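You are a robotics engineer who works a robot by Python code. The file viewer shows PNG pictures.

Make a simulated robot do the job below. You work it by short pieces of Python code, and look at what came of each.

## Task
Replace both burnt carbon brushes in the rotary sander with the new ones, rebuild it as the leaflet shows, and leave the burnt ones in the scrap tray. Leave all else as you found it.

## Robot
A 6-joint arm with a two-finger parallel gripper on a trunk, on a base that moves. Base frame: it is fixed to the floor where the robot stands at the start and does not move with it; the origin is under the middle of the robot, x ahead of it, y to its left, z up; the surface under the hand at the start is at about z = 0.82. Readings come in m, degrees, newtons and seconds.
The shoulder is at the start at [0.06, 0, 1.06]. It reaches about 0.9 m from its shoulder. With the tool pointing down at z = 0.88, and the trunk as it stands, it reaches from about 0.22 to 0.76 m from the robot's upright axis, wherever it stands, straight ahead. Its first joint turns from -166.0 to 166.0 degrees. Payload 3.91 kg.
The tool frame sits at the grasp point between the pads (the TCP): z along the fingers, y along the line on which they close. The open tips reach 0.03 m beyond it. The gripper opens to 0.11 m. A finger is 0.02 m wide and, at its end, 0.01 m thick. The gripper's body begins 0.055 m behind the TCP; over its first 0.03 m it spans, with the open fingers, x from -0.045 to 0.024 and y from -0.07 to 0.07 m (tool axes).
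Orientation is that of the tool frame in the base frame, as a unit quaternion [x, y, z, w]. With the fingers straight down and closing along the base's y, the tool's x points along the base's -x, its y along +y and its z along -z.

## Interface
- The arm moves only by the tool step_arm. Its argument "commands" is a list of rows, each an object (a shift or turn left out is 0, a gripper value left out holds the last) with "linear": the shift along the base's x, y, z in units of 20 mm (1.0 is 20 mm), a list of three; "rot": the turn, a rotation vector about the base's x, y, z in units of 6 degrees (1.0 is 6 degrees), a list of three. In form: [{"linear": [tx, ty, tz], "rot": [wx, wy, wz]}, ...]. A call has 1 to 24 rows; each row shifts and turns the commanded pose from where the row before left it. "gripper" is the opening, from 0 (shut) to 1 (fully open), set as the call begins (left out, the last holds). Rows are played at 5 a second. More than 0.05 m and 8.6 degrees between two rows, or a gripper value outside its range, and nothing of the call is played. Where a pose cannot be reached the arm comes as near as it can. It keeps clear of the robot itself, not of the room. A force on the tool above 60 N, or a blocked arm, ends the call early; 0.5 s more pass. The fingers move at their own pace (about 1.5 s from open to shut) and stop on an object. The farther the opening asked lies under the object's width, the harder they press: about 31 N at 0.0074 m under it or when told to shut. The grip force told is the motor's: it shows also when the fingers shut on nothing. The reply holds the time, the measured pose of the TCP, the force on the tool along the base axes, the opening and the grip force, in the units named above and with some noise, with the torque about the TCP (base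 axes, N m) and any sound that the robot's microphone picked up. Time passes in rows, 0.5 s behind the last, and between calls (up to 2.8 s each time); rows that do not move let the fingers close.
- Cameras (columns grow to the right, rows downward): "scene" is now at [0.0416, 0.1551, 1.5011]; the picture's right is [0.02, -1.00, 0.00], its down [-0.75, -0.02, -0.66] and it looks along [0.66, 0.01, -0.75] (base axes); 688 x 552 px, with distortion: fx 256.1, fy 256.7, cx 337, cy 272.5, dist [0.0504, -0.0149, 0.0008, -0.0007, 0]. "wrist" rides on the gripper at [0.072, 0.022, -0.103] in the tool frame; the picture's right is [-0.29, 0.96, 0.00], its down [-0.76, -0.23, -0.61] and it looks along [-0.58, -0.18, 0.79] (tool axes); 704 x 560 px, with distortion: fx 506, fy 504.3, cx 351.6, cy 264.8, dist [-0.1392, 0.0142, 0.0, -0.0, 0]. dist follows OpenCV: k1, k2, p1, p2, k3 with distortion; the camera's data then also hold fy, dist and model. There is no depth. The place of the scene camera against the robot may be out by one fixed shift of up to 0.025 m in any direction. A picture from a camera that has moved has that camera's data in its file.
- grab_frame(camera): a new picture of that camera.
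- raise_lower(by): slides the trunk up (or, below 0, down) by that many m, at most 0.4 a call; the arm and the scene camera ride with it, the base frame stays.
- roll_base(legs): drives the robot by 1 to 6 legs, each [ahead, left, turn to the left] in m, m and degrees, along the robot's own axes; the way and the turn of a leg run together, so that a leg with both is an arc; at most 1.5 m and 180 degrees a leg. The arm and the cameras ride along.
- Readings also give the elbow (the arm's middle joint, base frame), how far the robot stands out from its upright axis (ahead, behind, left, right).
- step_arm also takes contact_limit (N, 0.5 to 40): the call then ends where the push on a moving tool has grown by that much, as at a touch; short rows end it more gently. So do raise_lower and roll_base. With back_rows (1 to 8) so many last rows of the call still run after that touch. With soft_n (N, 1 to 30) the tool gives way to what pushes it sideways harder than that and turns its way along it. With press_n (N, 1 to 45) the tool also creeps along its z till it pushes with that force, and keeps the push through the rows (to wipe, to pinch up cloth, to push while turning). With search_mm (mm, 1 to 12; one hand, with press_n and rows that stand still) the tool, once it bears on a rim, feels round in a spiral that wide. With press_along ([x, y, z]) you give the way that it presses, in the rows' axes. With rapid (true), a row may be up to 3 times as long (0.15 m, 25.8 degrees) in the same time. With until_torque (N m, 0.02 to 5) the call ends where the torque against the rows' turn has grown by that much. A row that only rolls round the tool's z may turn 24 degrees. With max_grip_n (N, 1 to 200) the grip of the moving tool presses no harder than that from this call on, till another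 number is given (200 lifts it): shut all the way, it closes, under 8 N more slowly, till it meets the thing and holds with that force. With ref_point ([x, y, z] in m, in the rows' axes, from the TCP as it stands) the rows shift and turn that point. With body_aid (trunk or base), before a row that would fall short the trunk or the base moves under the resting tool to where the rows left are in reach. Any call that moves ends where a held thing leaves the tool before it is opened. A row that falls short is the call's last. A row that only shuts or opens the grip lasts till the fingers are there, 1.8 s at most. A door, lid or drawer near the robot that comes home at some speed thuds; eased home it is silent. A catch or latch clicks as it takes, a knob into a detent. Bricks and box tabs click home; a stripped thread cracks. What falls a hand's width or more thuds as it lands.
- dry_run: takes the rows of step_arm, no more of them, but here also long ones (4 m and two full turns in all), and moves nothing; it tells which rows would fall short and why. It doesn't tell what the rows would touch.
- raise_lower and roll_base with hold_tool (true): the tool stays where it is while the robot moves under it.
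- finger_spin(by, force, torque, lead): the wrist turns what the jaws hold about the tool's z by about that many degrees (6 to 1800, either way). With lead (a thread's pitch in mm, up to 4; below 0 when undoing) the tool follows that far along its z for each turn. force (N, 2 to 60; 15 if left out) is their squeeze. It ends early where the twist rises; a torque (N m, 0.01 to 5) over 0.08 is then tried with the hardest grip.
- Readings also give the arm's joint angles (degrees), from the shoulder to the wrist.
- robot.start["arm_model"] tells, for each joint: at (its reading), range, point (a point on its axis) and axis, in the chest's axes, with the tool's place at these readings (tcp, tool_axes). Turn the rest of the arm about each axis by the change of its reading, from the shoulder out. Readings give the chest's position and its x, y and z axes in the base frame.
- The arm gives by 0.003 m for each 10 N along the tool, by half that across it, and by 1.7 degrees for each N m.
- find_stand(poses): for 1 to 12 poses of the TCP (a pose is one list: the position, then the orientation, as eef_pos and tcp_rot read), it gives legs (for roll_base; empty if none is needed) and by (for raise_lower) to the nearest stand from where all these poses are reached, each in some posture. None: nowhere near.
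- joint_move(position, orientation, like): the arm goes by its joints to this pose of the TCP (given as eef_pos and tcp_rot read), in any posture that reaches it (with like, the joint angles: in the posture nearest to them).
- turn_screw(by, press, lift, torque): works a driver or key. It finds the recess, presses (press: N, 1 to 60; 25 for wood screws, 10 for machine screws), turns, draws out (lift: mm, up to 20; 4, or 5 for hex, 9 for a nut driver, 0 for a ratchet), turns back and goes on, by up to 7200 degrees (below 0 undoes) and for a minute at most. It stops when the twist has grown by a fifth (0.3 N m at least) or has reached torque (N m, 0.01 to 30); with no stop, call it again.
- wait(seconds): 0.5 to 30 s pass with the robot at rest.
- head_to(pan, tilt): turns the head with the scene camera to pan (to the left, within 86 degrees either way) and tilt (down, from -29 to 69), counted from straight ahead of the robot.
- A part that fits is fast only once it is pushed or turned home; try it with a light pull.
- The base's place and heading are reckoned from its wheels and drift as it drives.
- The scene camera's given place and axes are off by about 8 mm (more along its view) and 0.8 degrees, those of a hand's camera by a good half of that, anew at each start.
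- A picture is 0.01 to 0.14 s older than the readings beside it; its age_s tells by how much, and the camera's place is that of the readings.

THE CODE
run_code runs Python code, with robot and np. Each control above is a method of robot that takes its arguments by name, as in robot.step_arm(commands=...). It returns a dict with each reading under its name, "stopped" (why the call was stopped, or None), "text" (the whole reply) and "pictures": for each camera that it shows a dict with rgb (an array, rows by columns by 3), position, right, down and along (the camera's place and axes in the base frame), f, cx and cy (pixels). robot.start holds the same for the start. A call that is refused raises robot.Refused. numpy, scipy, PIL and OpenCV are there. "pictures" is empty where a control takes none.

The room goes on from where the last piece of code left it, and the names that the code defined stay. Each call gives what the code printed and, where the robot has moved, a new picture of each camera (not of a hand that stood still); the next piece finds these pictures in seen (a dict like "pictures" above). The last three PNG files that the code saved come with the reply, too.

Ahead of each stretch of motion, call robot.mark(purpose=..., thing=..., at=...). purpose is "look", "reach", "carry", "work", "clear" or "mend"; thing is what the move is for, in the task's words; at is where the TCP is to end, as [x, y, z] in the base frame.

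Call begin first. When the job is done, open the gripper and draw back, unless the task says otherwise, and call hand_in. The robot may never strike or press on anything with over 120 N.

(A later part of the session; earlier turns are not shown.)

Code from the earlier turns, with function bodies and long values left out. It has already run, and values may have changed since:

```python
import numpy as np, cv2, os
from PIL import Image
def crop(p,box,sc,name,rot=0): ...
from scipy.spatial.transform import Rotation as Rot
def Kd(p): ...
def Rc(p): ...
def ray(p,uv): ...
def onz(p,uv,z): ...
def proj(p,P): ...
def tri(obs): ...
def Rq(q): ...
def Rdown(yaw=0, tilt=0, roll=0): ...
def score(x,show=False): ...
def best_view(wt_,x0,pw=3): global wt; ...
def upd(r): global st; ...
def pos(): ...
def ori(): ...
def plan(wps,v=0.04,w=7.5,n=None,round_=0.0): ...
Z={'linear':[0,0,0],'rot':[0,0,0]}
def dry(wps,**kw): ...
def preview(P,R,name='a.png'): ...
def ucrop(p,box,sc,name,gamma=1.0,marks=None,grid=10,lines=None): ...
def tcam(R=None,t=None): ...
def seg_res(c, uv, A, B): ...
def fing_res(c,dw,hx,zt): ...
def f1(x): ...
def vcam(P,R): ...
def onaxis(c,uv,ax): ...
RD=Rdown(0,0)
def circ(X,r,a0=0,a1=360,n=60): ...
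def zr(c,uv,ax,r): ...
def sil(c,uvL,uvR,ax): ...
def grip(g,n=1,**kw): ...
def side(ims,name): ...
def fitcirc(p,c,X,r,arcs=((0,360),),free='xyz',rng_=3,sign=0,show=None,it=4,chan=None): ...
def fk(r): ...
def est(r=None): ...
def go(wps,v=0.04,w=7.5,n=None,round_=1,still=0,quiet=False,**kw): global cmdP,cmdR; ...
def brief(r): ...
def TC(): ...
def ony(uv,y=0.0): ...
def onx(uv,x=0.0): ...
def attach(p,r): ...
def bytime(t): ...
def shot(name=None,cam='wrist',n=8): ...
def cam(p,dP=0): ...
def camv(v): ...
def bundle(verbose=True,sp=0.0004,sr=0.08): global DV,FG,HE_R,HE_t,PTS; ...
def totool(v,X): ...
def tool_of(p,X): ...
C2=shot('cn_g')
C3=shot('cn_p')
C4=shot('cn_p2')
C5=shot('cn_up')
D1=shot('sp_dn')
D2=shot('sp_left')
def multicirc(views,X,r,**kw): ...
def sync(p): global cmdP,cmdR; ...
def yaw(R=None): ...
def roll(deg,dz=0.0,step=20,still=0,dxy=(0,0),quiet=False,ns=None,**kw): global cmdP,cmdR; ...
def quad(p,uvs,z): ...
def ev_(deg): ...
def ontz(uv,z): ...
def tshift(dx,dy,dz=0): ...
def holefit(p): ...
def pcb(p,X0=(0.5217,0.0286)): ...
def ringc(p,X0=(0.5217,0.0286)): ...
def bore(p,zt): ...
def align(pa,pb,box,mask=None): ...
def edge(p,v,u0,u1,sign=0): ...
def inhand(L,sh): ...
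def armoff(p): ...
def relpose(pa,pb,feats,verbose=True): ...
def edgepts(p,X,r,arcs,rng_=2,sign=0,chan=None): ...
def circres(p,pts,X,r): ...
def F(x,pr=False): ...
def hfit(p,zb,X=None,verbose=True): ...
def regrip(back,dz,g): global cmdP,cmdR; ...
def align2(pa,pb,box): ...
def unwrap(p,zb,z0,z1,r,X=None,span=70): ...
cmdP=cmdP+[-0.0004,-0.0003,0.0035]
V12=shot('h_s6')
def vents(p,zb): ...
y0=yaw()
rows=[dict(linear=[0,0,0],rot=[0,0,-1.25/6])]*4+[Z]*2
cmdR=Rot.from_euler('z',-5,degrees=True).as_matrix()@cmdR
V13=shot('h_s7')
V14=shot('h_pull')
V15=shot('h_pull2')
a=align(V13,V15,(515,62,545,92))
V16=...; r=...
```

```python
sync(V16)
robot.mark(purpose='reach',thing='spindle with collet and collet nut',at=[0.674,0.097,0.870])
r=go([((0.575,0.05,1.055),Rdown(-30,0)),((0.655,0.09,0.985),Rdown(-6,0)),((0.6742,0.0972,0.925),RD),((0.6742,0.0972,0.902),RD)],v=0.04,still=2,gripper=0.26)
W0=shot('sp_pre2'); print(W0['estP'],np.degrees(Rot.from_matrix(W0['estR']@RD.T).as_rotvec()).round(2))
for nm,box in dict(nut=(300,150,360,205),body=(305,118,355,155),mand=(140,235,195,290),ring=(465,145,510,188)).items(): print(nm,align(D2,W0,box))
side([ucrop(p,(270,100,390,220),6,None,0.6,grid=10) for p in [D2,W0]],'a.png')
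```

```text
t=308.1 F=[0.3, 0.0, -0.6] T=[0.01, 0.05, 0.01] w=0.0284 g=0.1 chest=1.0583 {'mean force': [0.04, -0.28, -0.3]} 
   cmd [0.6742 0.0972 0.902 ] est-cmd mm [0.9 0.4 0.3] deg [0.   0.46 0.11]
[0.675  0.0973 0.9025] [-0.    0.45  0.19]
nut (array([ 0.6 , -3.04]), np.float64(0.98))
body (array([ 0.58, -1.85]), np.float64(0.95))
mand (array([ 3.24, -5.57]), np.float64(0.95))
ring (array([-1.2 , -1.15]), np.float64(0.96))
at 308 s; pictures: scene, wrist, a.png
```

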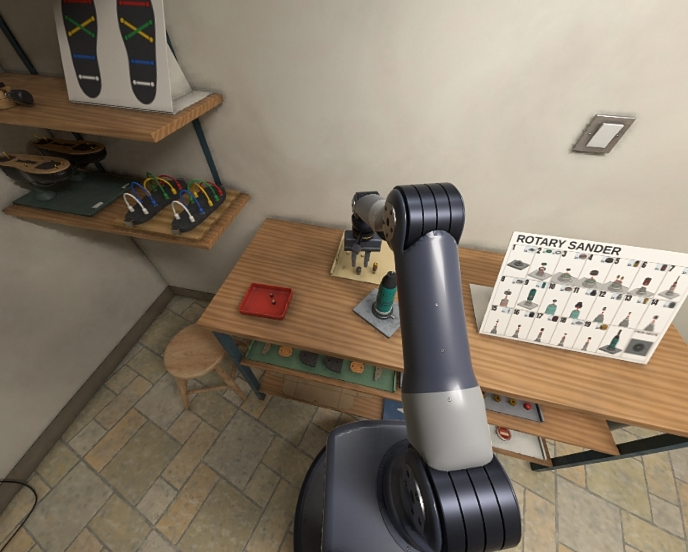

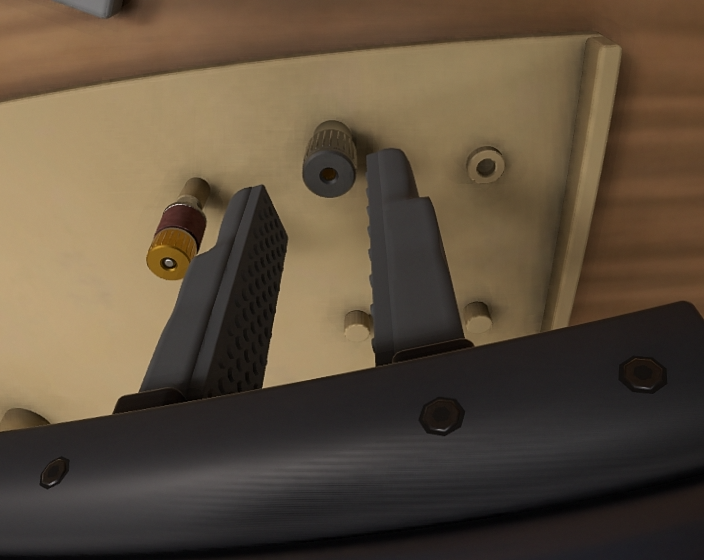

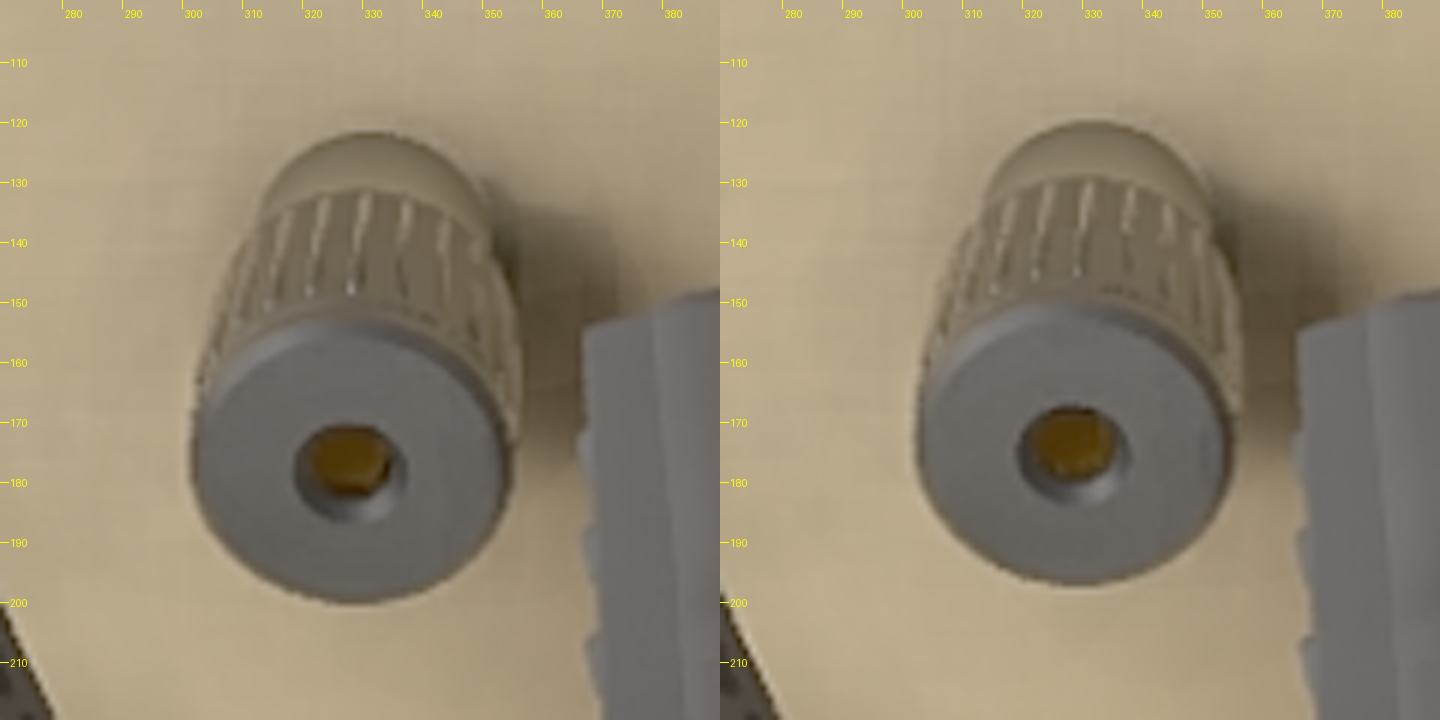

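```python
RDc=Rot.from_rotvec(np.radians([-0.05,-0.35,-0.2])).as_matrix()@RD
r=go([((0.6735,0.0968,0.8696),RDc)],v=0.014,still=1)
r=grip(0.0)
W1=shot('sp_g2'); print(W1['estP'],np.degrees(Rot.from_matrix(W1['estR']@RD.T).as_rotvec()).round(2))
for nm,box in dict(hole=(308,222,338,255),nut=(302,200,338,260),body=(305,160,340,205),mand=(105,300,170,360),ring=(483,190,535,238)).items(): print(nm,align(D1,W1,box),align(C5,W1,box))
side([ucrop(p,(280,150,370,275),6,None,0.6,grid=10) for p in [C5,D1,W1]],'a.png')
```

```text
t=309.4 F=[0.1, 0.6, 0.3] T=[-0.01, 0.03, -0.02] w=0.0284 g=0.0 chest=1.0583  
   cmd [0.6735 0.0968 0.8696] est-cmd mm [-0.1  0.6  0.8] deg [0.05 0.35 0.31]
t=310.2 F=[0.3, -0.2, 0.8] T=[0.02, 0.0, 0.0] w=0.0163 g=31.3 chest=1.0583 {'mean force': [-0.04, -0.09, 0.05]} 
[0.6737 0.0971 0.8707] [-0.07  0.05 -0.32]
hole (array([ 1.26, -2.75]), np.float64(0.95)) (array([ 1.36, -2.59]), np.float64(0.93))
nut (array([ 1.19, -2.67]), np.float64(0.92)) (array([ 1.2 , -2.67]), np.float64(0.92))
body (array([ 1.23, -1.51]), np.float64(0.95)) (array([ 1.08, -1.72]), np.float64(0.39))
mand (array([ 7.86, -5.71]), np.float64(0.92)) (array([-9.14, 12.57]), np.float64(0.19))
ring (array([-0.2, -2.9]), np.float64(0.96)) (array([-6.1 ,  5.51]), np.float64(0.2))
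at 310 s; pictures: scene, wrist, a.png
```

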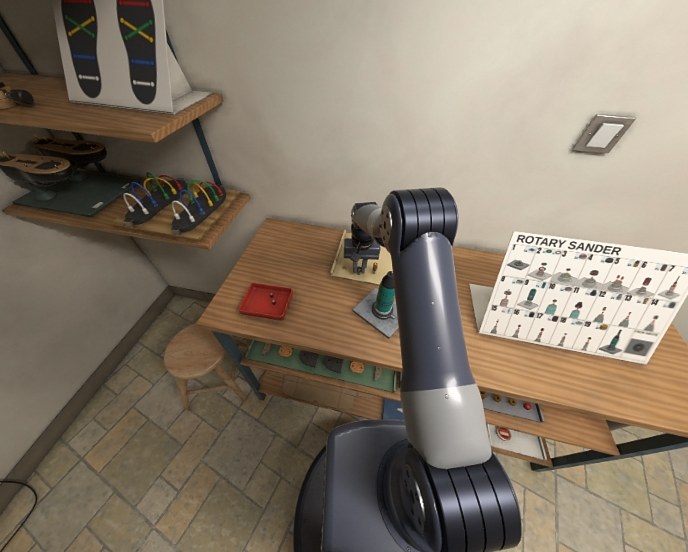

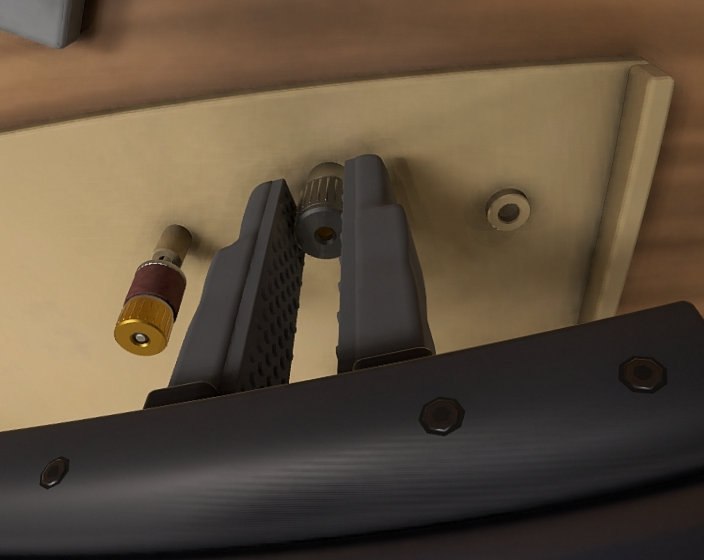

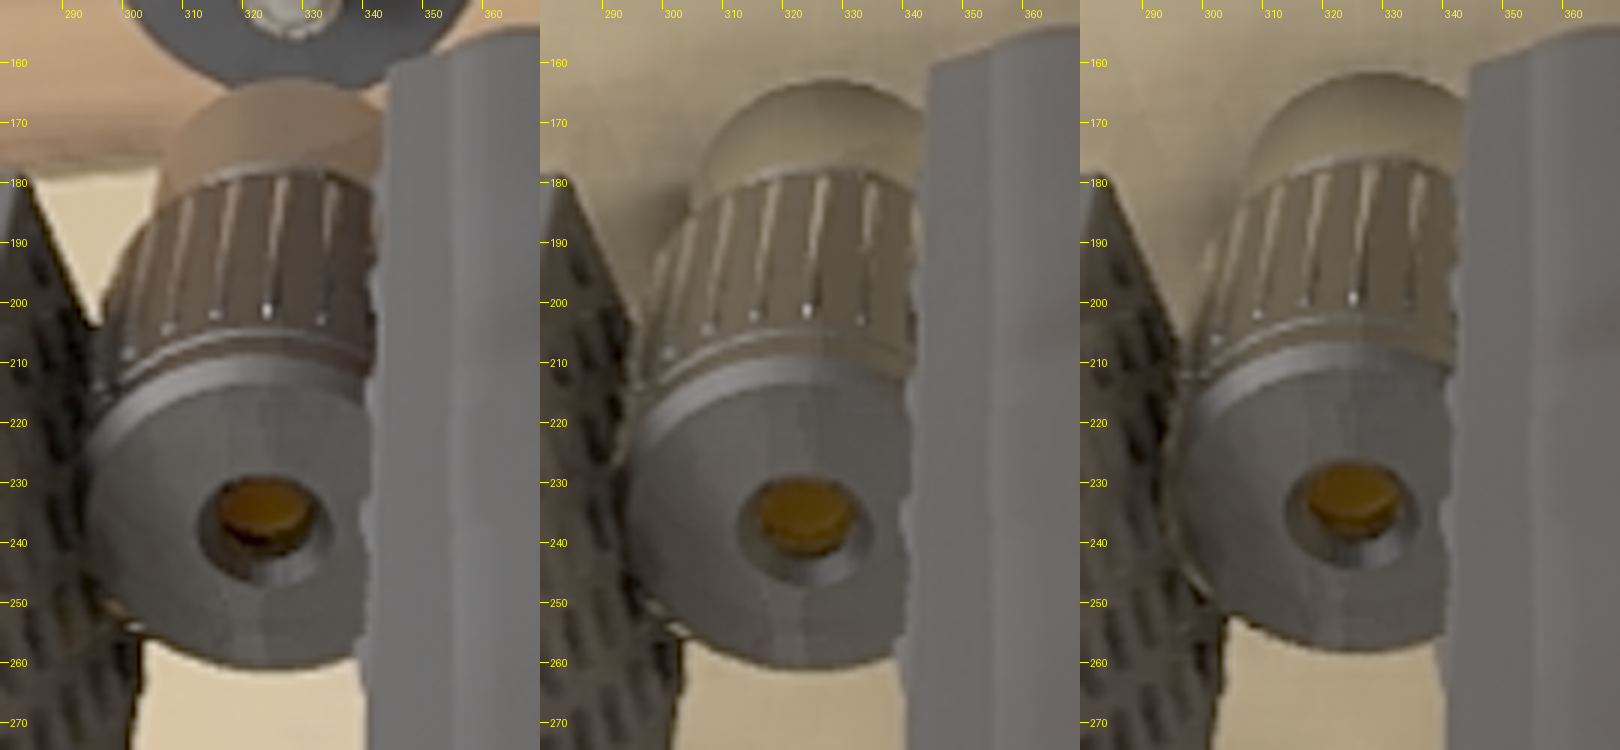

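```python
robot.mark(purpose='carry',thing='spindle with collet and collet nut',at=[0.5208,0.0287,1.048])
r=go([((0.6735,0.0968,0.91),RDc),((0.65,0.088,1.01),RDc),((0.575,0.053,1.085),RDc),((0.5205,0.029,1.08),RDc)],v=0.04,still=2)
W2=shot('sp_hov2'); print(W2['estP'],np.degrees(Rot.from_matrix(W2['estR']@RD.T).as_rotvec()).round(2))
for nm,box in dict(hole=(308,222,338,255),body=(305,165,340,205),shaft=(318,138,340,158),cone=(300,105,360,135)).items(): print(nm,align(C5,W2,box))
side([ucrop(p,(280,95,380,215),7,None,0.6,grid=10) for p in [C5,W2]],'a.png')
```

```text
t=312.5 F=[-0.8, 0.9, -0.1] T=[-0.01, 0.0, 0.02] w=0.0162 g=31.1 chest=1.0603 {'mean force': [-0.45, -0.16, -0.48]} 
   cmd [0.5205 0.029  1.08  ] est-cmd mm [-0.2 -0.4  2.1] deg [-0.06  0.35 -0.14]
[0.5202 0.0284 1.0817] [-0.08  0.01 -0.32]
hole (array([ 1.38, -2.69]), np.float64(0.95))
body (array([ 1.29, -1.5 ]), np.float64(0.92))
shaft (array([4.  , 1.87]), np.float64(0.98))
cone (array([4.15, 1.44]), np.float64(0.98))
at 313 s; pictures: scene, wrist, a.png
```

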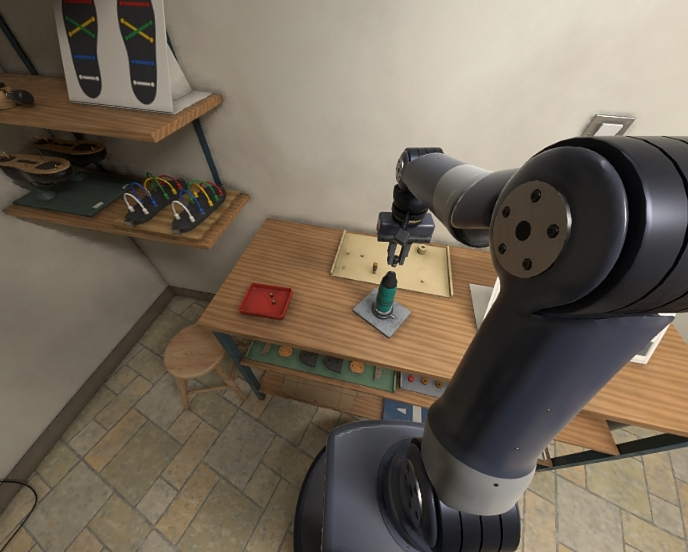

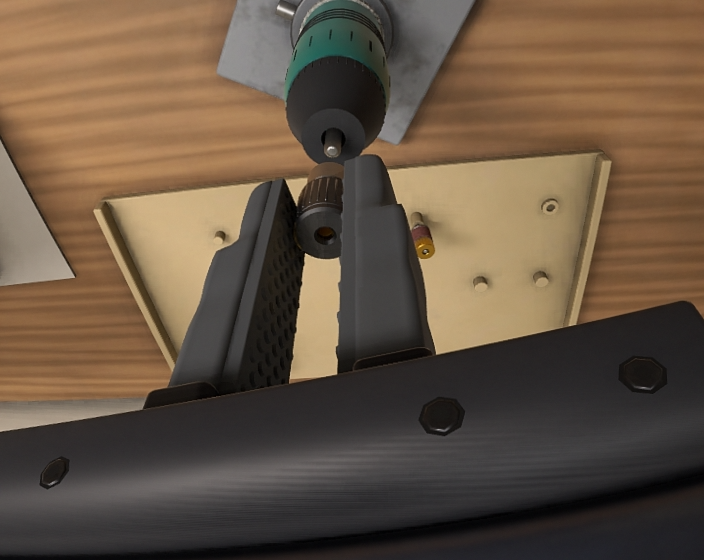

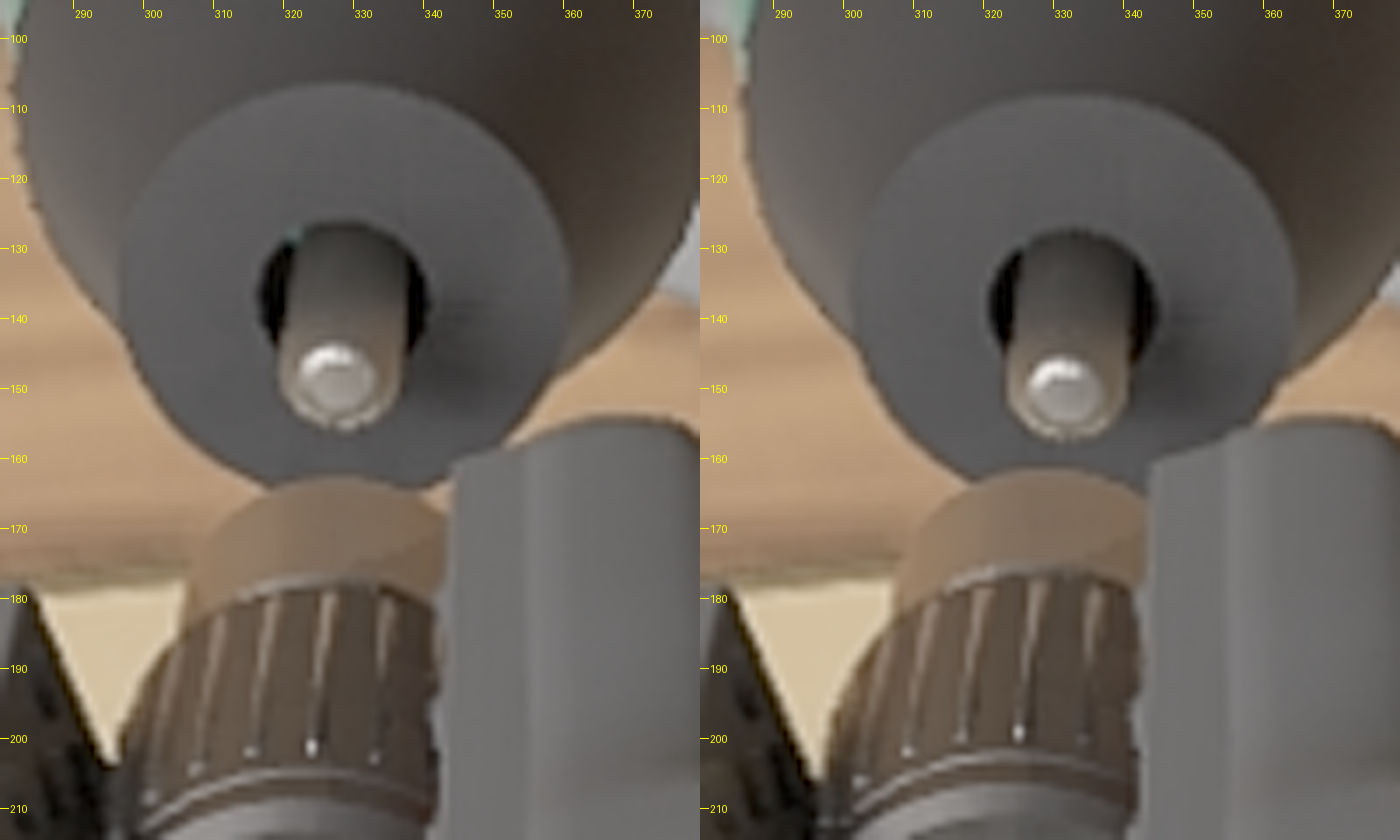

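```python
def saxis(p,verbose=True,top=True):
    c=cam(p); yw=yaw(p['estR']); out={}
    f=fitcirc(p,c,(0.521,0.0284,0.9688),0.0203,[(95+yw,235+yw)],'xy',chan=[-1,1,0],rng_=7); out['jun']=f[0][:2]
    if verbose: print('   jun',f[0].round(4),round(f[1],2),f[2])
    if top:
        f=fitcirc(p,c,np.r_[out['jun'],1.0057],0.0117,[(0,360)] if top is True else top,'xy',rng_=3); out['top']=f[0][:2]
        if verbose: print('   top',f[0].round(4),round(f[1],2),f[2])
    return out
for nm,p,t in [('C2',C2,[(110,230)]),('C3',C3,[(110,230)]),('C4',C4,[(110,230)]),('C5',C5,[(60,300)]),('W2',W2,[(60,300)]),('V16',V16,True)]:
    print(nm,p['estP'].round(4)); saxis(p,top=t)
for nm,p,uv in [('C5',C5,(327.4,148.8)),('W2',W2,(331.4,150.6))]:
    f=fitcirc(p,cam(p),onz(cam(p),uv,1.0153),0.0019,[(0,360)],'xy',rng_=2); print(nm,'shaft',onz(cam(p),uv,1.0153).round(4),f)
for nm,p,dz in [('D1',D1,0.0409),('C5',C5,0.0409),('W1',W1,0.0422),('W2',W2,0.0422)]:
    P=p['estP']; f=fitcirc(p,cam(p),P+p['estR']@[0,0,dz],0.007,[(125,250)],'xy',rng_=5); print(nm,'foot',f[0].round(4),f[1:],(tool_of(p,f[0])*1e3).round(2))
    f=fitcirc(p,cam(p),P+p['estR']@[0,0,dz-0.03],0.003,[(0,360)],'xy',rng_=4); print(nm,'hole',f[0].round(4),f[1:],(tool_of(p,f[0])*1e3).round(2))
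```

```text
C2 [0.5197 0.0289 1.0473]
   jun [0.5201 0.0283 0.9688 0.0203] 0.1 35
   top [0.5202 0.0284 1.0057 0.0117] 0.15 28
C3 [0.5198 0.0292 1.0523]
   jun [0.5201 0.0283 0.9688 0.0203] 0.1 35
   top [0.5201 0.0285 1.0057 0.0117] 0.1 29
C4 [0.5198 0.0292 1.0585]
   jun [0.5202 0.0281 0.9688 0.0203] 0.11 35
   top [0.5201 0.0283 1.0057 0.0117] 0.1 29
C5 [0.5194 0.0295 1.0802]
   jun [0.5198 0.0281 0.9688 0.0203] 0.1 35
   top [0.5198 0.0283 1.0057 0.0117] 0.1 58
W2 [0.5202 0.0284 1.0817]
   jun [0.5221 0.0282 0.9688 0.0203] 0.11 35
   top [0.5221 0.0284 1.0057 0.0117] 0.2 58
V16 [0.5244 0.0294 1.0477]
   jun [0.5223 0.0296 0.9688 0.0203] 0.1 35
   top [0.5222 0.03   1.0057 0.0117] 0.38 83
C5 shaft [0.5198 0.0284 1.0153] (array([0.5199, 0.0283, 1.0153, 0.0019]), 0.17726068520540822, 73)
W2 shaft [0.5222 0.0282 1.0153] (array([0.5224, 0.0281, 1.0153, 0.0019]), 0.2005801190911688, 76)
D1 foot [0.6753 0.097  0.829  0.007 ] (0.10182466264241169, 31) [-1.12  0.14 40.9 ]
D1 hole [0.6748 0.0973 0.859  0.003 ] (0.288294462414689, 87) [-0.59  0.43 10.9 ]
C5 foot [0.5205 0.0296 1.0393 0.007 ] (0.15022086520456535, 30) [-1.09  0.25 40.9 ]
C5 hole [0.52   0.0299 1.0693 0.003 ] (0.19640605152551155, 87) [-0.57  0.44 10.9 ]
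W1 foot [0.6751 0.0975 0.8285 0.007 ] (0.1146126063878837, 31) [-1.43  0.43 42.2 ]
W1 hole [0.6744 0.0977 0.8585 0.003 ] (0.28289316519192576, 89) [-0.7   0.64 12.2 ]
W2 foot [0.5216 0.0288 1.0395 0.007 ] (0.10164746395752561, 31) [-1.41  0.46 42.2 ]
W2 hole [0.5209 0.029  1.0695 0.003 ] (0.3021199988870137, 88) [-0.7   0.64 12.2 ]
at 313 s; pictures: none, as the robot has not moved
```

```python
P=cmdP+[0.001,-0.0006,0]
r=go([((P[0],P[1],1.072),RDc),((P[0],P[1],1.0585),RDc)],v=0.01,round_=0,still=2,contact_limit=3)
W3=shot('sp_hov3'); print(W3['estP'],np.degrees(Rot.from_matrix(W3['estR']@RD.T).as_rotvec()).round(2))
o=saxis(W3,top=[(110,230)])
print('spindle axis',(W3['estP']+W3['estR']@np.array([-0.0009,0.0005,0.0422])).round(4))
FE3=[(76,228,0.835,10),(57,292,0.825,10),(205,84,0.833,10),(403,160,0.833,8),(557,225,0.832,13),(484,302,0.835,11),(548,298,0.836,11),(620,174,0.836,12)]
side([ucrop(p,(260,60,400,270),5,None,0.6,grid=10) for p in [C4,W3]],'a.png')
```

```text
t=314.1 F=[-0.3, 0.0, 0.4] T=[-0.03, 0.01, 0.02] w=0.0162 g=30.8 chest=1.0603 {'mean force': [0.16, -0.2, -0.68]} 
   cmd [0.5215 0.0284 1.0585] est-cmd mm [ 0.2 -0.3  2.6] deg [-0.06  0.35 -0.14]
[0.5216 0.0282 1.0611] [-0.04  0.02 -0.32]
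   jun [0.522  0.0282 0.9688 0.0203] 0.12 35
   top [0.522  0.0283 1.0057 0.0117] 0.08 29
spindle axis [0.5225 0.0286 1.0189]
at 314 s; pictures: scene, wrist, a.png
```

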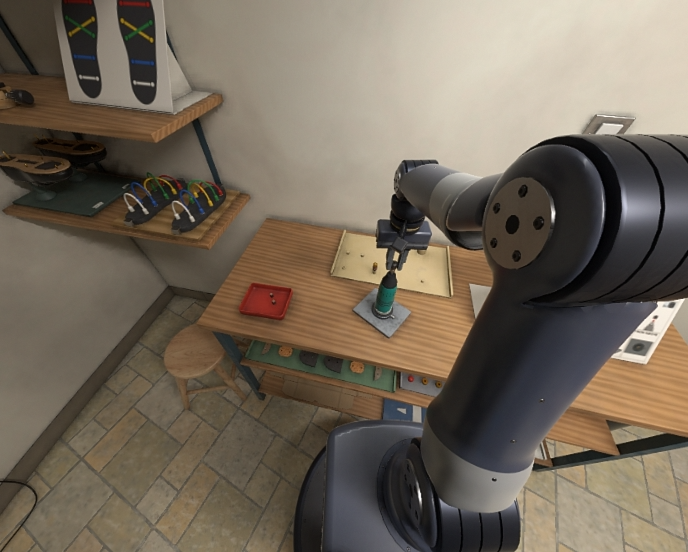

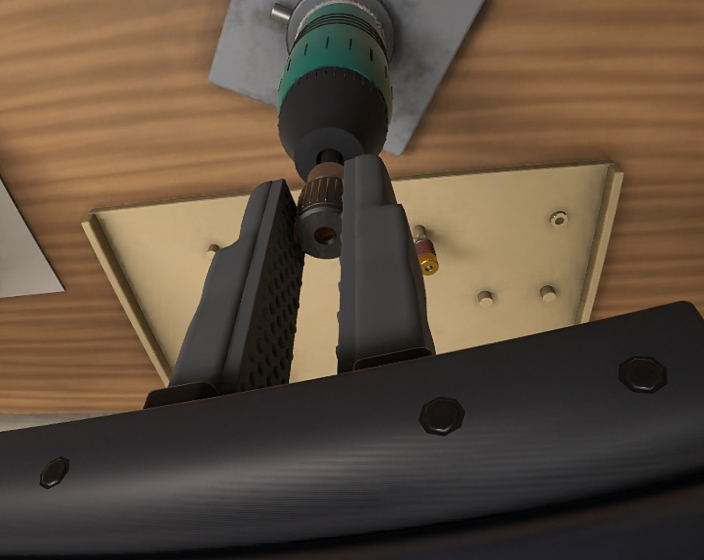

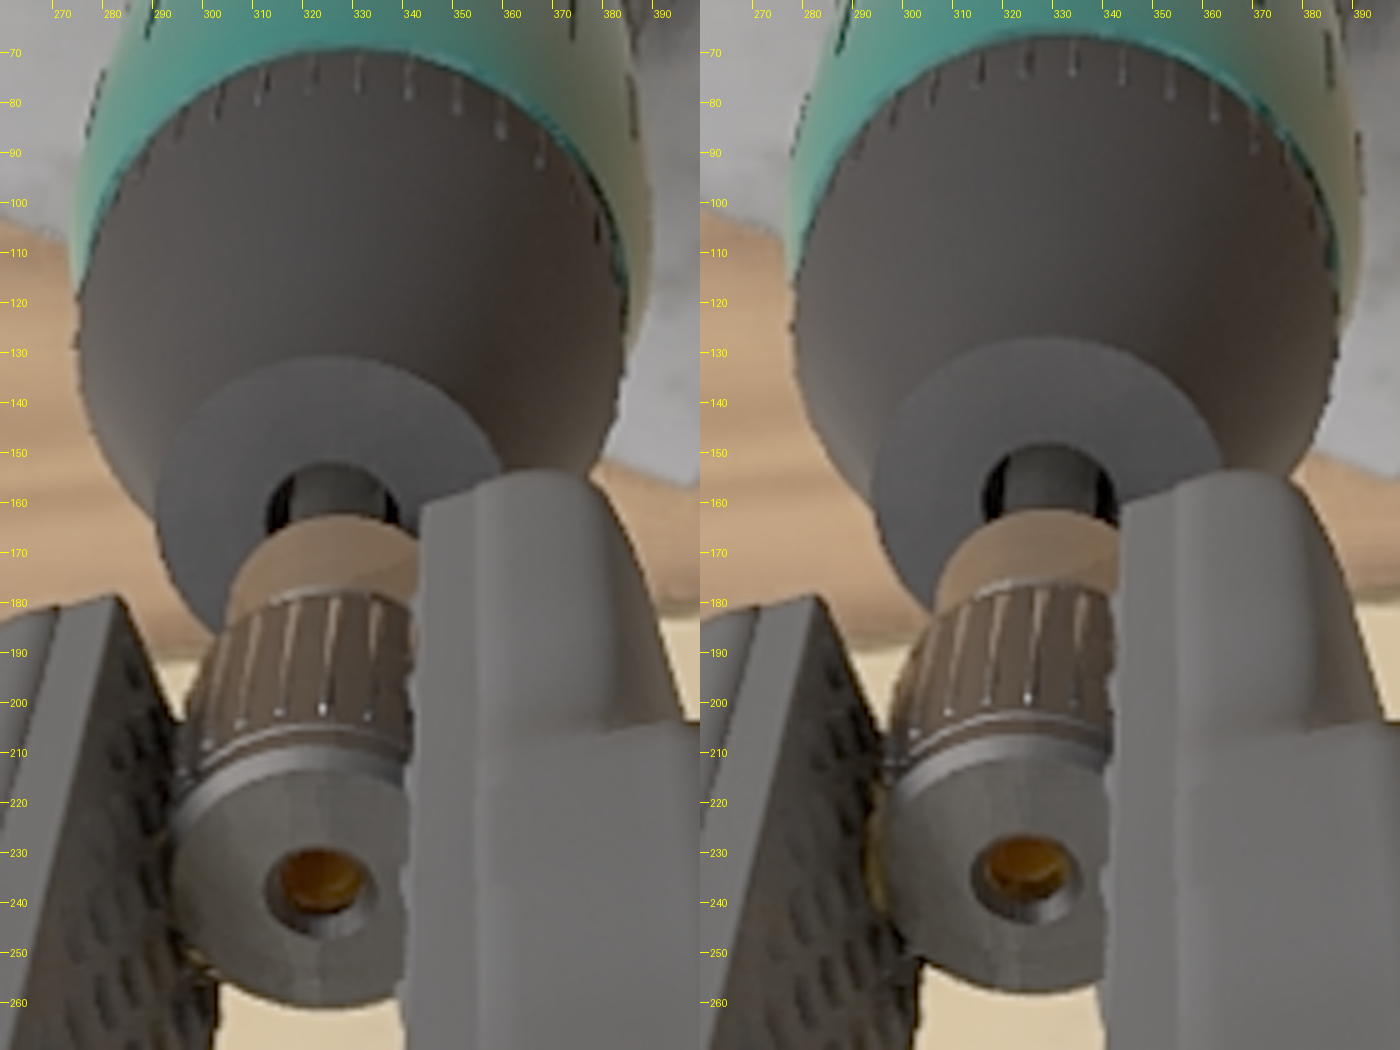

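```python
P=cmdP+[-0.0002,-0.0002,0]
r=go([((P[0],P[1],1.044),RDc)],v=0.002,round_=0,still=1,contact_limit=5)
print(r['text'][-300:])
W4=shot('sp_in'); print(W4['estP'])
for nm,box in dict(hole=(308,222,338,255),body=(305,180,340,205)).items(): print(nm,align(W3,W4,box))
side([ucrop(p,(260,60,400,270),5,None,0.6,grid=10) for p in [C2,W4]],'a.png')
```

```text
t=316.6 F=[0.4, 0.7, 1.0] T=[0.01, 0.02, -0.01] w=0.0162 g=30.9 chest=1.0603  STOP: stopped in row 10: the force on the tool changed by as much as was asked; the commanded pose now lies on the row's line, as far along as the tool got
   cmd [0.5214 0.0283 1.049 ] est-cmd mm [ 0.6 -0.4 -0. ] deg [ 0.05  0.35 -0.14]
st position: [0.0409, 0.0003, 1.0603]
chest axes: [[1.0, 0.0005, -0.0005], [-0.0005, 1.0, -0.0005], [0.0005, 0.0005, 1.0]]
head pan, tilt: [1.2, 48.9]
stopped in row 10: the force on the tool changed by as much as was asked; the commanded pose now lies on the row's line, as far along as the tool got
[0.5221 0.0278 1.0493]
hole (array([0.03, 0.07]), np.float64(0.99))
body (array([0.01, 0.01]), np.float64(0.86))
at 317 s; pictures: scene, wrist, a.png
```

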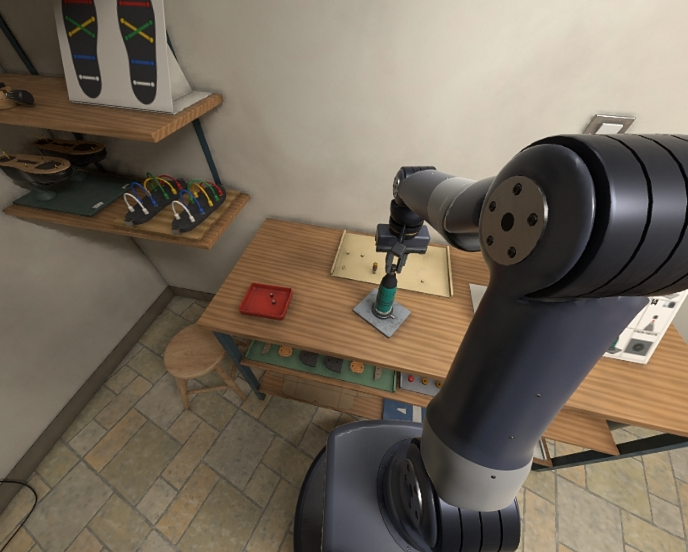

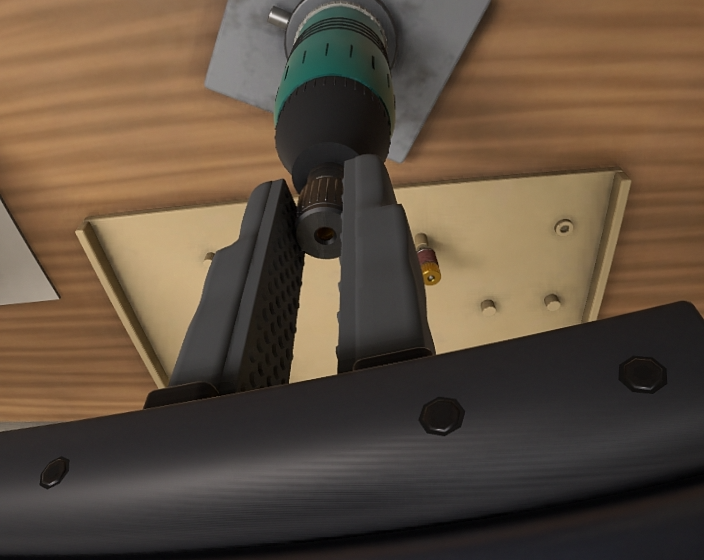

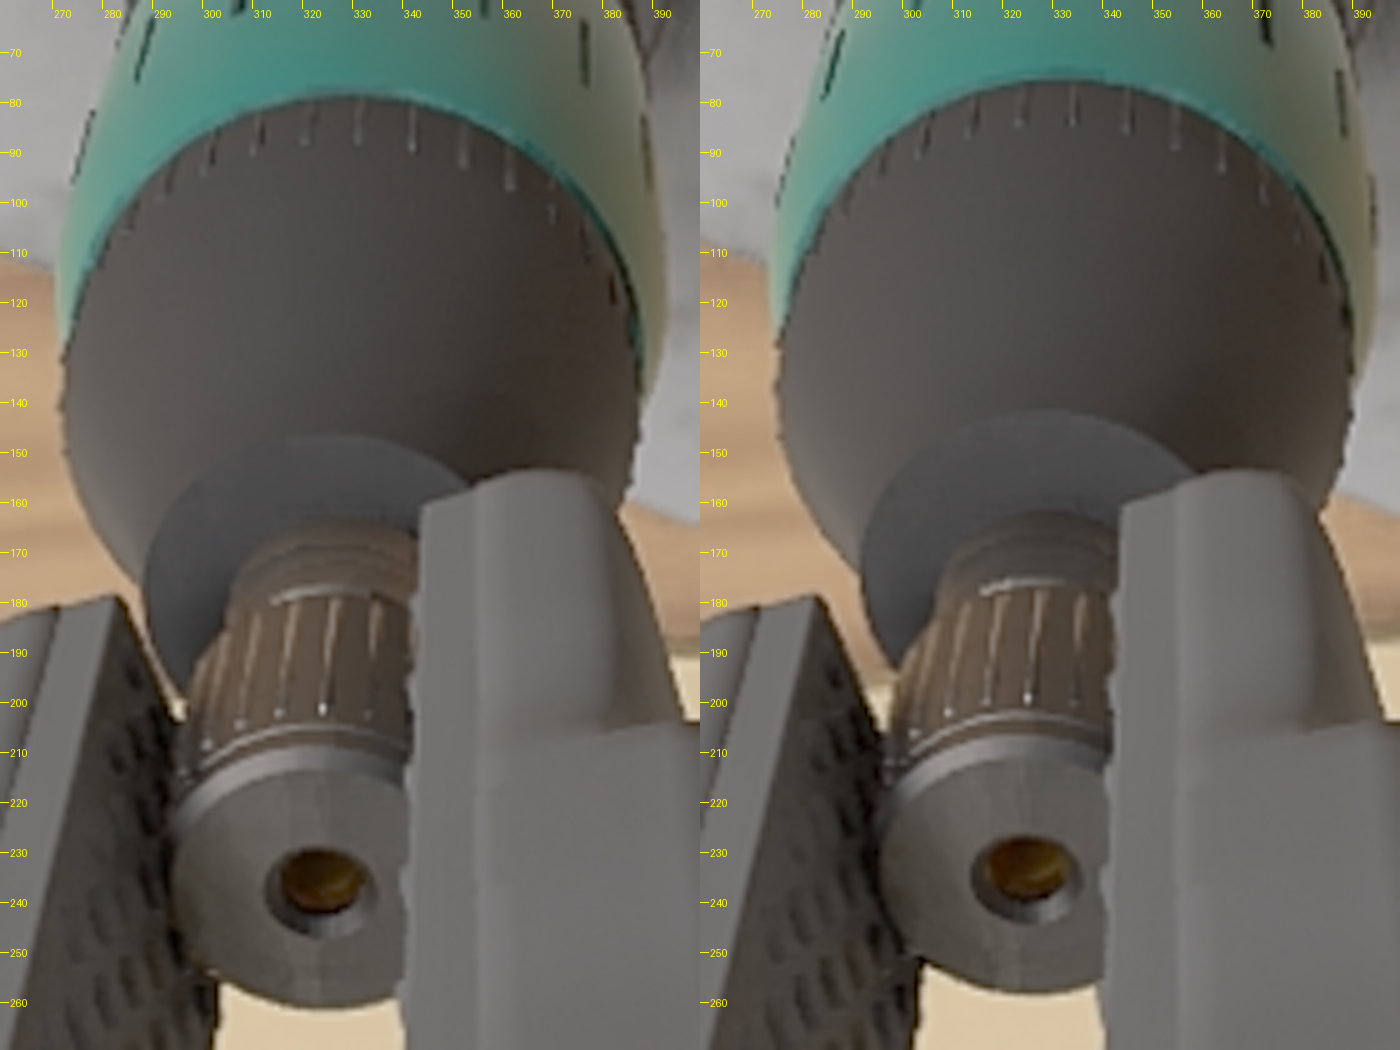

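```python
robot.mark(purpose='work',thing='spindle with collet and collet nut',at=[0.522,0.028,1.048])
r=go([(cmdP+[0,0,-0.007],RDc)],n=4,still=3)
print([ (k,v) for k,v in r.items() if 'sound' in k.lower() or 'hear' in k.lower()], r['text'][-200:])
W5=shot('sp_press'); print(W5['estP'])
for nm,box in dict(hole=(308,222,338,255),body=(305,180,340,205),conetop=(300,135,350,158),jun=(290,68,375,100),plate=(195,75,220,100),ring=(552,215,578,240)).items(): print(nm,align(W4,W5,box),align(C2,W5,box))
side([ucrop(p,(260,60,400,270),5,None,0.6,grid=10) for p in [C2,W5]],'a.png')
```

```text
t=318.0 F=[-2.0, 0.7, 14.9] T=[0.01, 0.04, -0.02] w=0.0162 g=30.8 chest=1.0603 {'mean force': [-2.02, 0.96, 15.2]} 
   cmd [0.5214 0.0283 1.042 ] est-cmd mm [ 0.3 -0.7  6.7] deg [ 0.05  0.12 -0.03]
[] -0.1]
stands out: [0.527, 0.296, 0.296, 0.296]
chest position: [0.0392, 0.0006, 1.0603]
chest axes: [[1.0, 0.0005, 0.0003], [-0.0005, 1.0, -0.0005], [-0.0003, 0.0005, 1.0]]
head pan, tilt: [1.2, 48.9]
[0.5217 0.0276 1.0488]
hole (array([0.03, 0.02]), np.float64(1.0)) (array([ 1.36, -2.7 ]), np.float64(0.95))
body (array([-0.02,  0.  ]), np.float64(1.0)) (array([ 1.2 , -1.93]), np.float64(0.91))
conetop (array([ 0.35, -0.56]), np.float64(0.96)) (array([ 4.63, -4.43]), np.float64(0.81))
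jun (array([-0.58, -1.33]), np.float64(0.96)) (array([ 1.85, -4.51]), np.float64(0.91))
plate (array([-1.08, -1.51]), np.float64(0.99)) (array([ 0.57, -3.36]), np.float64(0.98))
ring (array([-0.39, -1.61]), np.float64(0.98)) (array([ 0.26, -5.13]), np.float64(0.98))
at 318 s; pictures: scene, wrist, a.png
```

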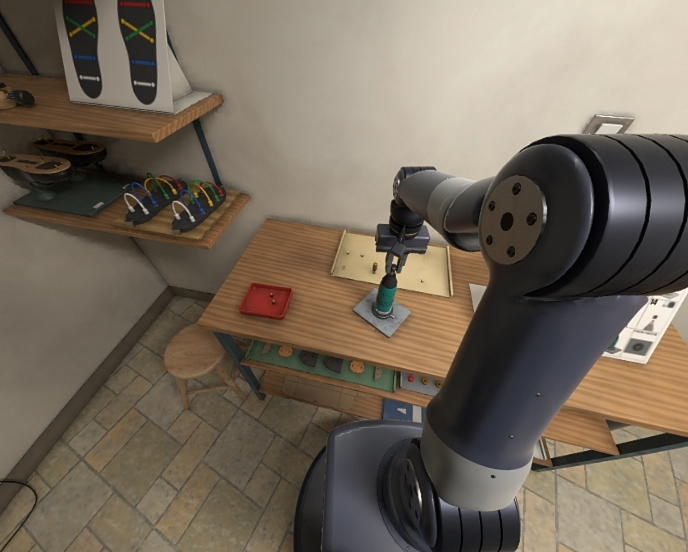

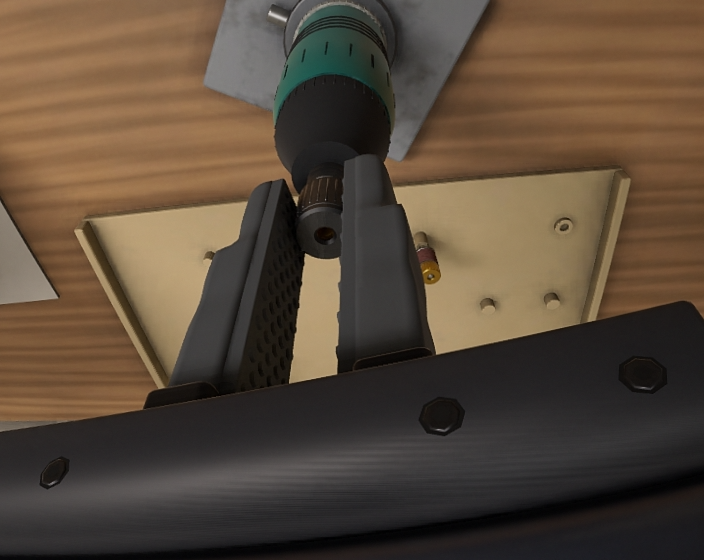

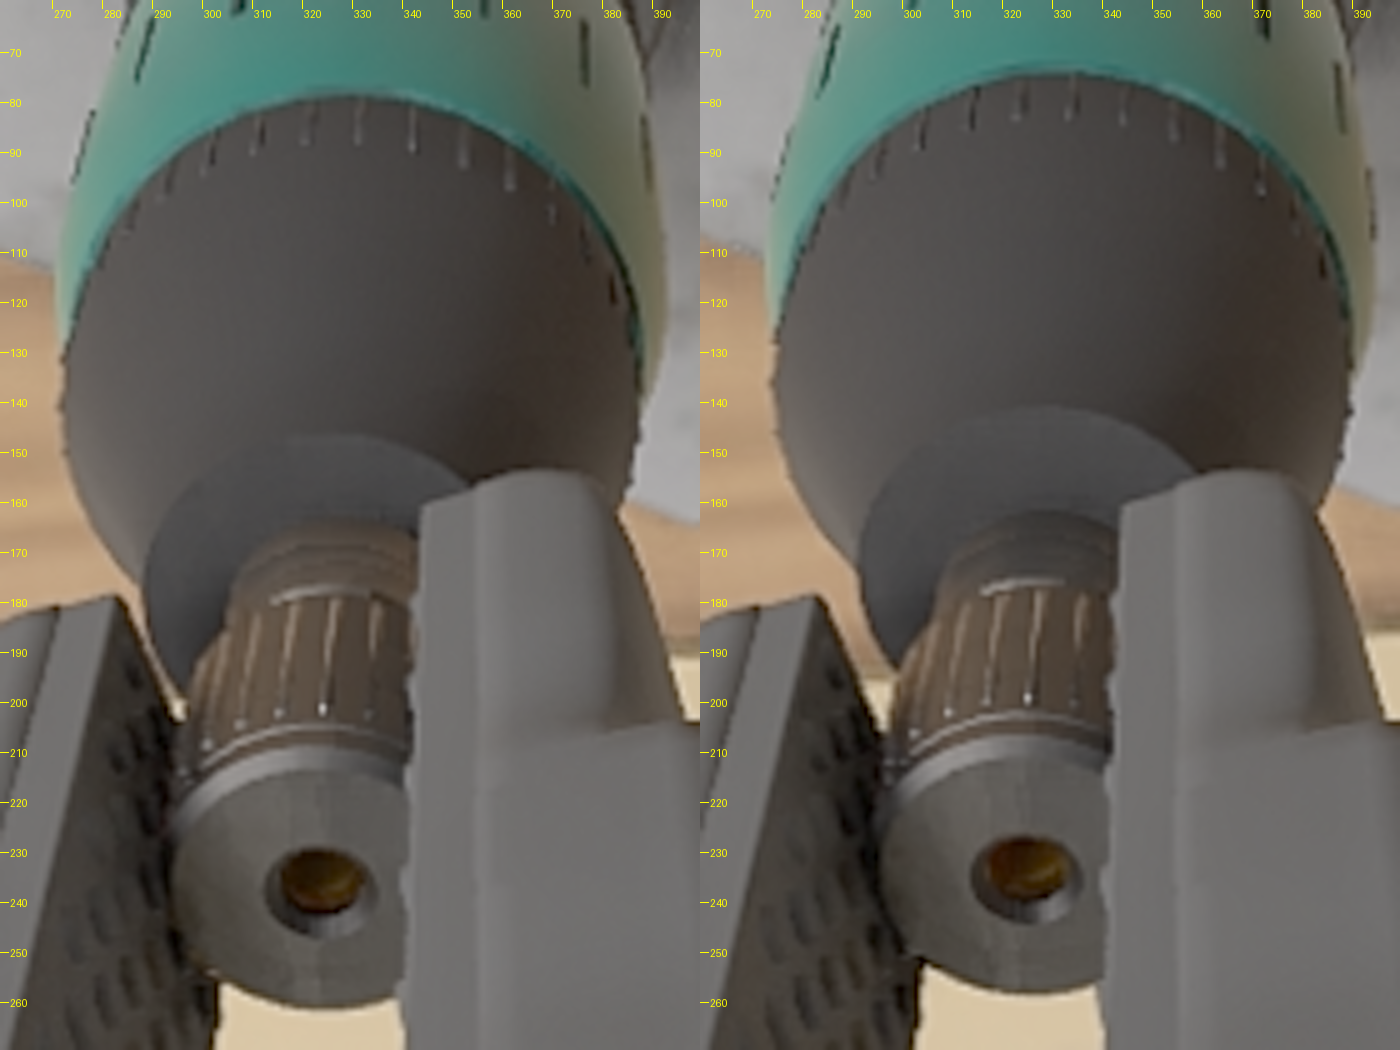

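```python
FE3=[(82,228,0.835,11),(56,298,0.825,10),(207,86,0.833,10),(402,160,0.833,8),(563,231,0.832,13),(488,309,0.835,11),(552,305,0.836,11),(624,180,0.836,12),(209,259,0.836,7),(20,240,0.825,12),(130,335,0.838,12)]
FE4=[f for f in FE3 if f[:2] not in [(207,86),(402,160)]]
for p in [W4,W5]:
    P,R=relpose(C2,p,FE4,verbose=(p is W5)); print(P.round(4),C2['estP'].round(4))
    q=dict(p); q['estP']=P; q['estR']=R
    saxis(q,top=[(110,230)])
    print('   zfit',fitcirc(q,cam(q),(0.521,0.0284,0.9688),0.0203,[(85,245)],'xyz',chan=[-1,1,0],rng_=7))
    print('   spindle axis',(P+R@np.array([-0.0009,0.0005,0.0422])).round(4))
print('C2 zfit',fitcirc(C2,cam(C2),(0.521,0.0284,0.9688),0.0203,[(85,245)],'xyz',chan=[-1,1,0],rng_=7), (C2['estP']+C2['estR']@np.array([-0.0006,0.0002,0.0409])).round(4))
# in-hand height: hand heights at set-down and pick-up
FE5=[(508,213,0.832,26),(650,75,0.838,22),(135,335,0.885,26),(170,243,0.836,18),(50,35,0.83,14),(600,310,0.835,12)]
P,R=relpose(D1,W1,FE5); print(P-D1['estP'])
```

```text
corr [-0.92  0.08 -0.24 -0.05  0.1   0.08] sd [0.27 0.3  0.21 0.04 0.06 0.03] rms 0.05099069423700846
[0.5211 0.0279 1.049 ] [0.5197 0.0289 1.0473]
   jun [0.5212 0.0283 0.9688 0.0203] 0.1 35
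   top [0.5212 0.0285 1.0057 0.0117] 0.09 28
   zfit (array([0.5209, 0.0285, 0.97  , 0.0203]), 0.10409941150190292, 39)
   spindle axis [0.522  0.0283 1.0068]
(82, 228) [ 0.09 -3.18] 0.99 [-0.1 -3.9]
(56, 298) [ 0.17 -2.49] 0.99 [ 0.1 -3.3]
(563, 231) [ 0.26 -5.13] 0.98 [ 0.3 -6.2]
(488, 309) [ 0.51 -4.6 ] 0.98 [ 0.6 -5.6]
(552, 305) [ 0.25 -4.67] 0.98 [ 0.5 -5.9]
(624, 180) [ 0.02 -5.57] 0.98 [ 0.2 -6.6]
(209, 259) [ 0.82 -3.35] 0.96 [ 0.3 -4.5]
(20, 240) [1.99 0.88] 1.0 [-0.2 -3.3]
(130, 335) [ 0.77 -2.22] 1.0 [ 0.5 -3.6]
corr [-0.54  1.02  0.12 -0.04  0.12 -0.17] sd [0.27 0.3  0.21 0.04 0.06 0.03] rms 0.7769157874030308
[0.5212 0.0286 1.0489] [0.5197 0.0289 1.0473]
   jun [0.521  0.0291 0.9688 0.0203] 0.1 35
   top [0.5211 0.0292 1.0057 0.0117] 0.1 29
   zfit (array([0.5208, 0.0291, 0.9694, 0.0203]), 0.10170996966115448, 40)
   spindle axis [0.5222 0.029  1.0067]
C2 zfit (array([0.52  , 0.0284, 0.9693, 0.0203]), 0.10211394185240771, 40) [0.5203 0.029  1.0064]
(508, 213) [-0.2 -2.9] 0.96 [-1.  -0.7]
(650, 75) [-2.66 -1.82] 0.96 [-2.6 -0.4]
(135, 335) [ 8.35 -5.77] 0.96 [ 2.  -0.2]
(170, 243) [ 4.13 -2.43] 0.92 [1.1 0.5]
(50, 35) [7.73 3.75] 0.96 [1.2 2.4]
(600, 310) [-1.36  0.28] 0.98 [-0.9 -1.5]
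corr [-0.38 -0.49  1.76 -0.09  0.51 -0.05] sd [0.04 0.06 0.04 0.06 0.05 0.02] rms 1.3095288742144386
[-0.0009 -0.0003  0.0026]
at 318 s; pictures: none, as the robot has not moved
```

```python
r=go([((0.5209,0.0283,1.0525),RDc)],n=3,still=3)
W6=shot('sp_pull'); print(W6['estP'])
side([ucrop(p,(260,60,400,270),5,None,0.6,grid=10) for p in [C3,W6]],'a.png')
```

```text
t=319.9 F=[-0.1, 0.2, -0.7] T=[0.0, 0.03, 0.02] w=0.0162 g=31.0 chest=1.0603 {'mean force': [0.09, 0.24, -0.26]} 
   cmd [0.5209 0.0283 1.0525] est-cmd mm [-0.2 -1.  -0.4] deg [-0.06  0.35 -0.14]
[0.5208 0.0272 1.0519]
at 320 s; pictures: scene, wrist, a.png
```

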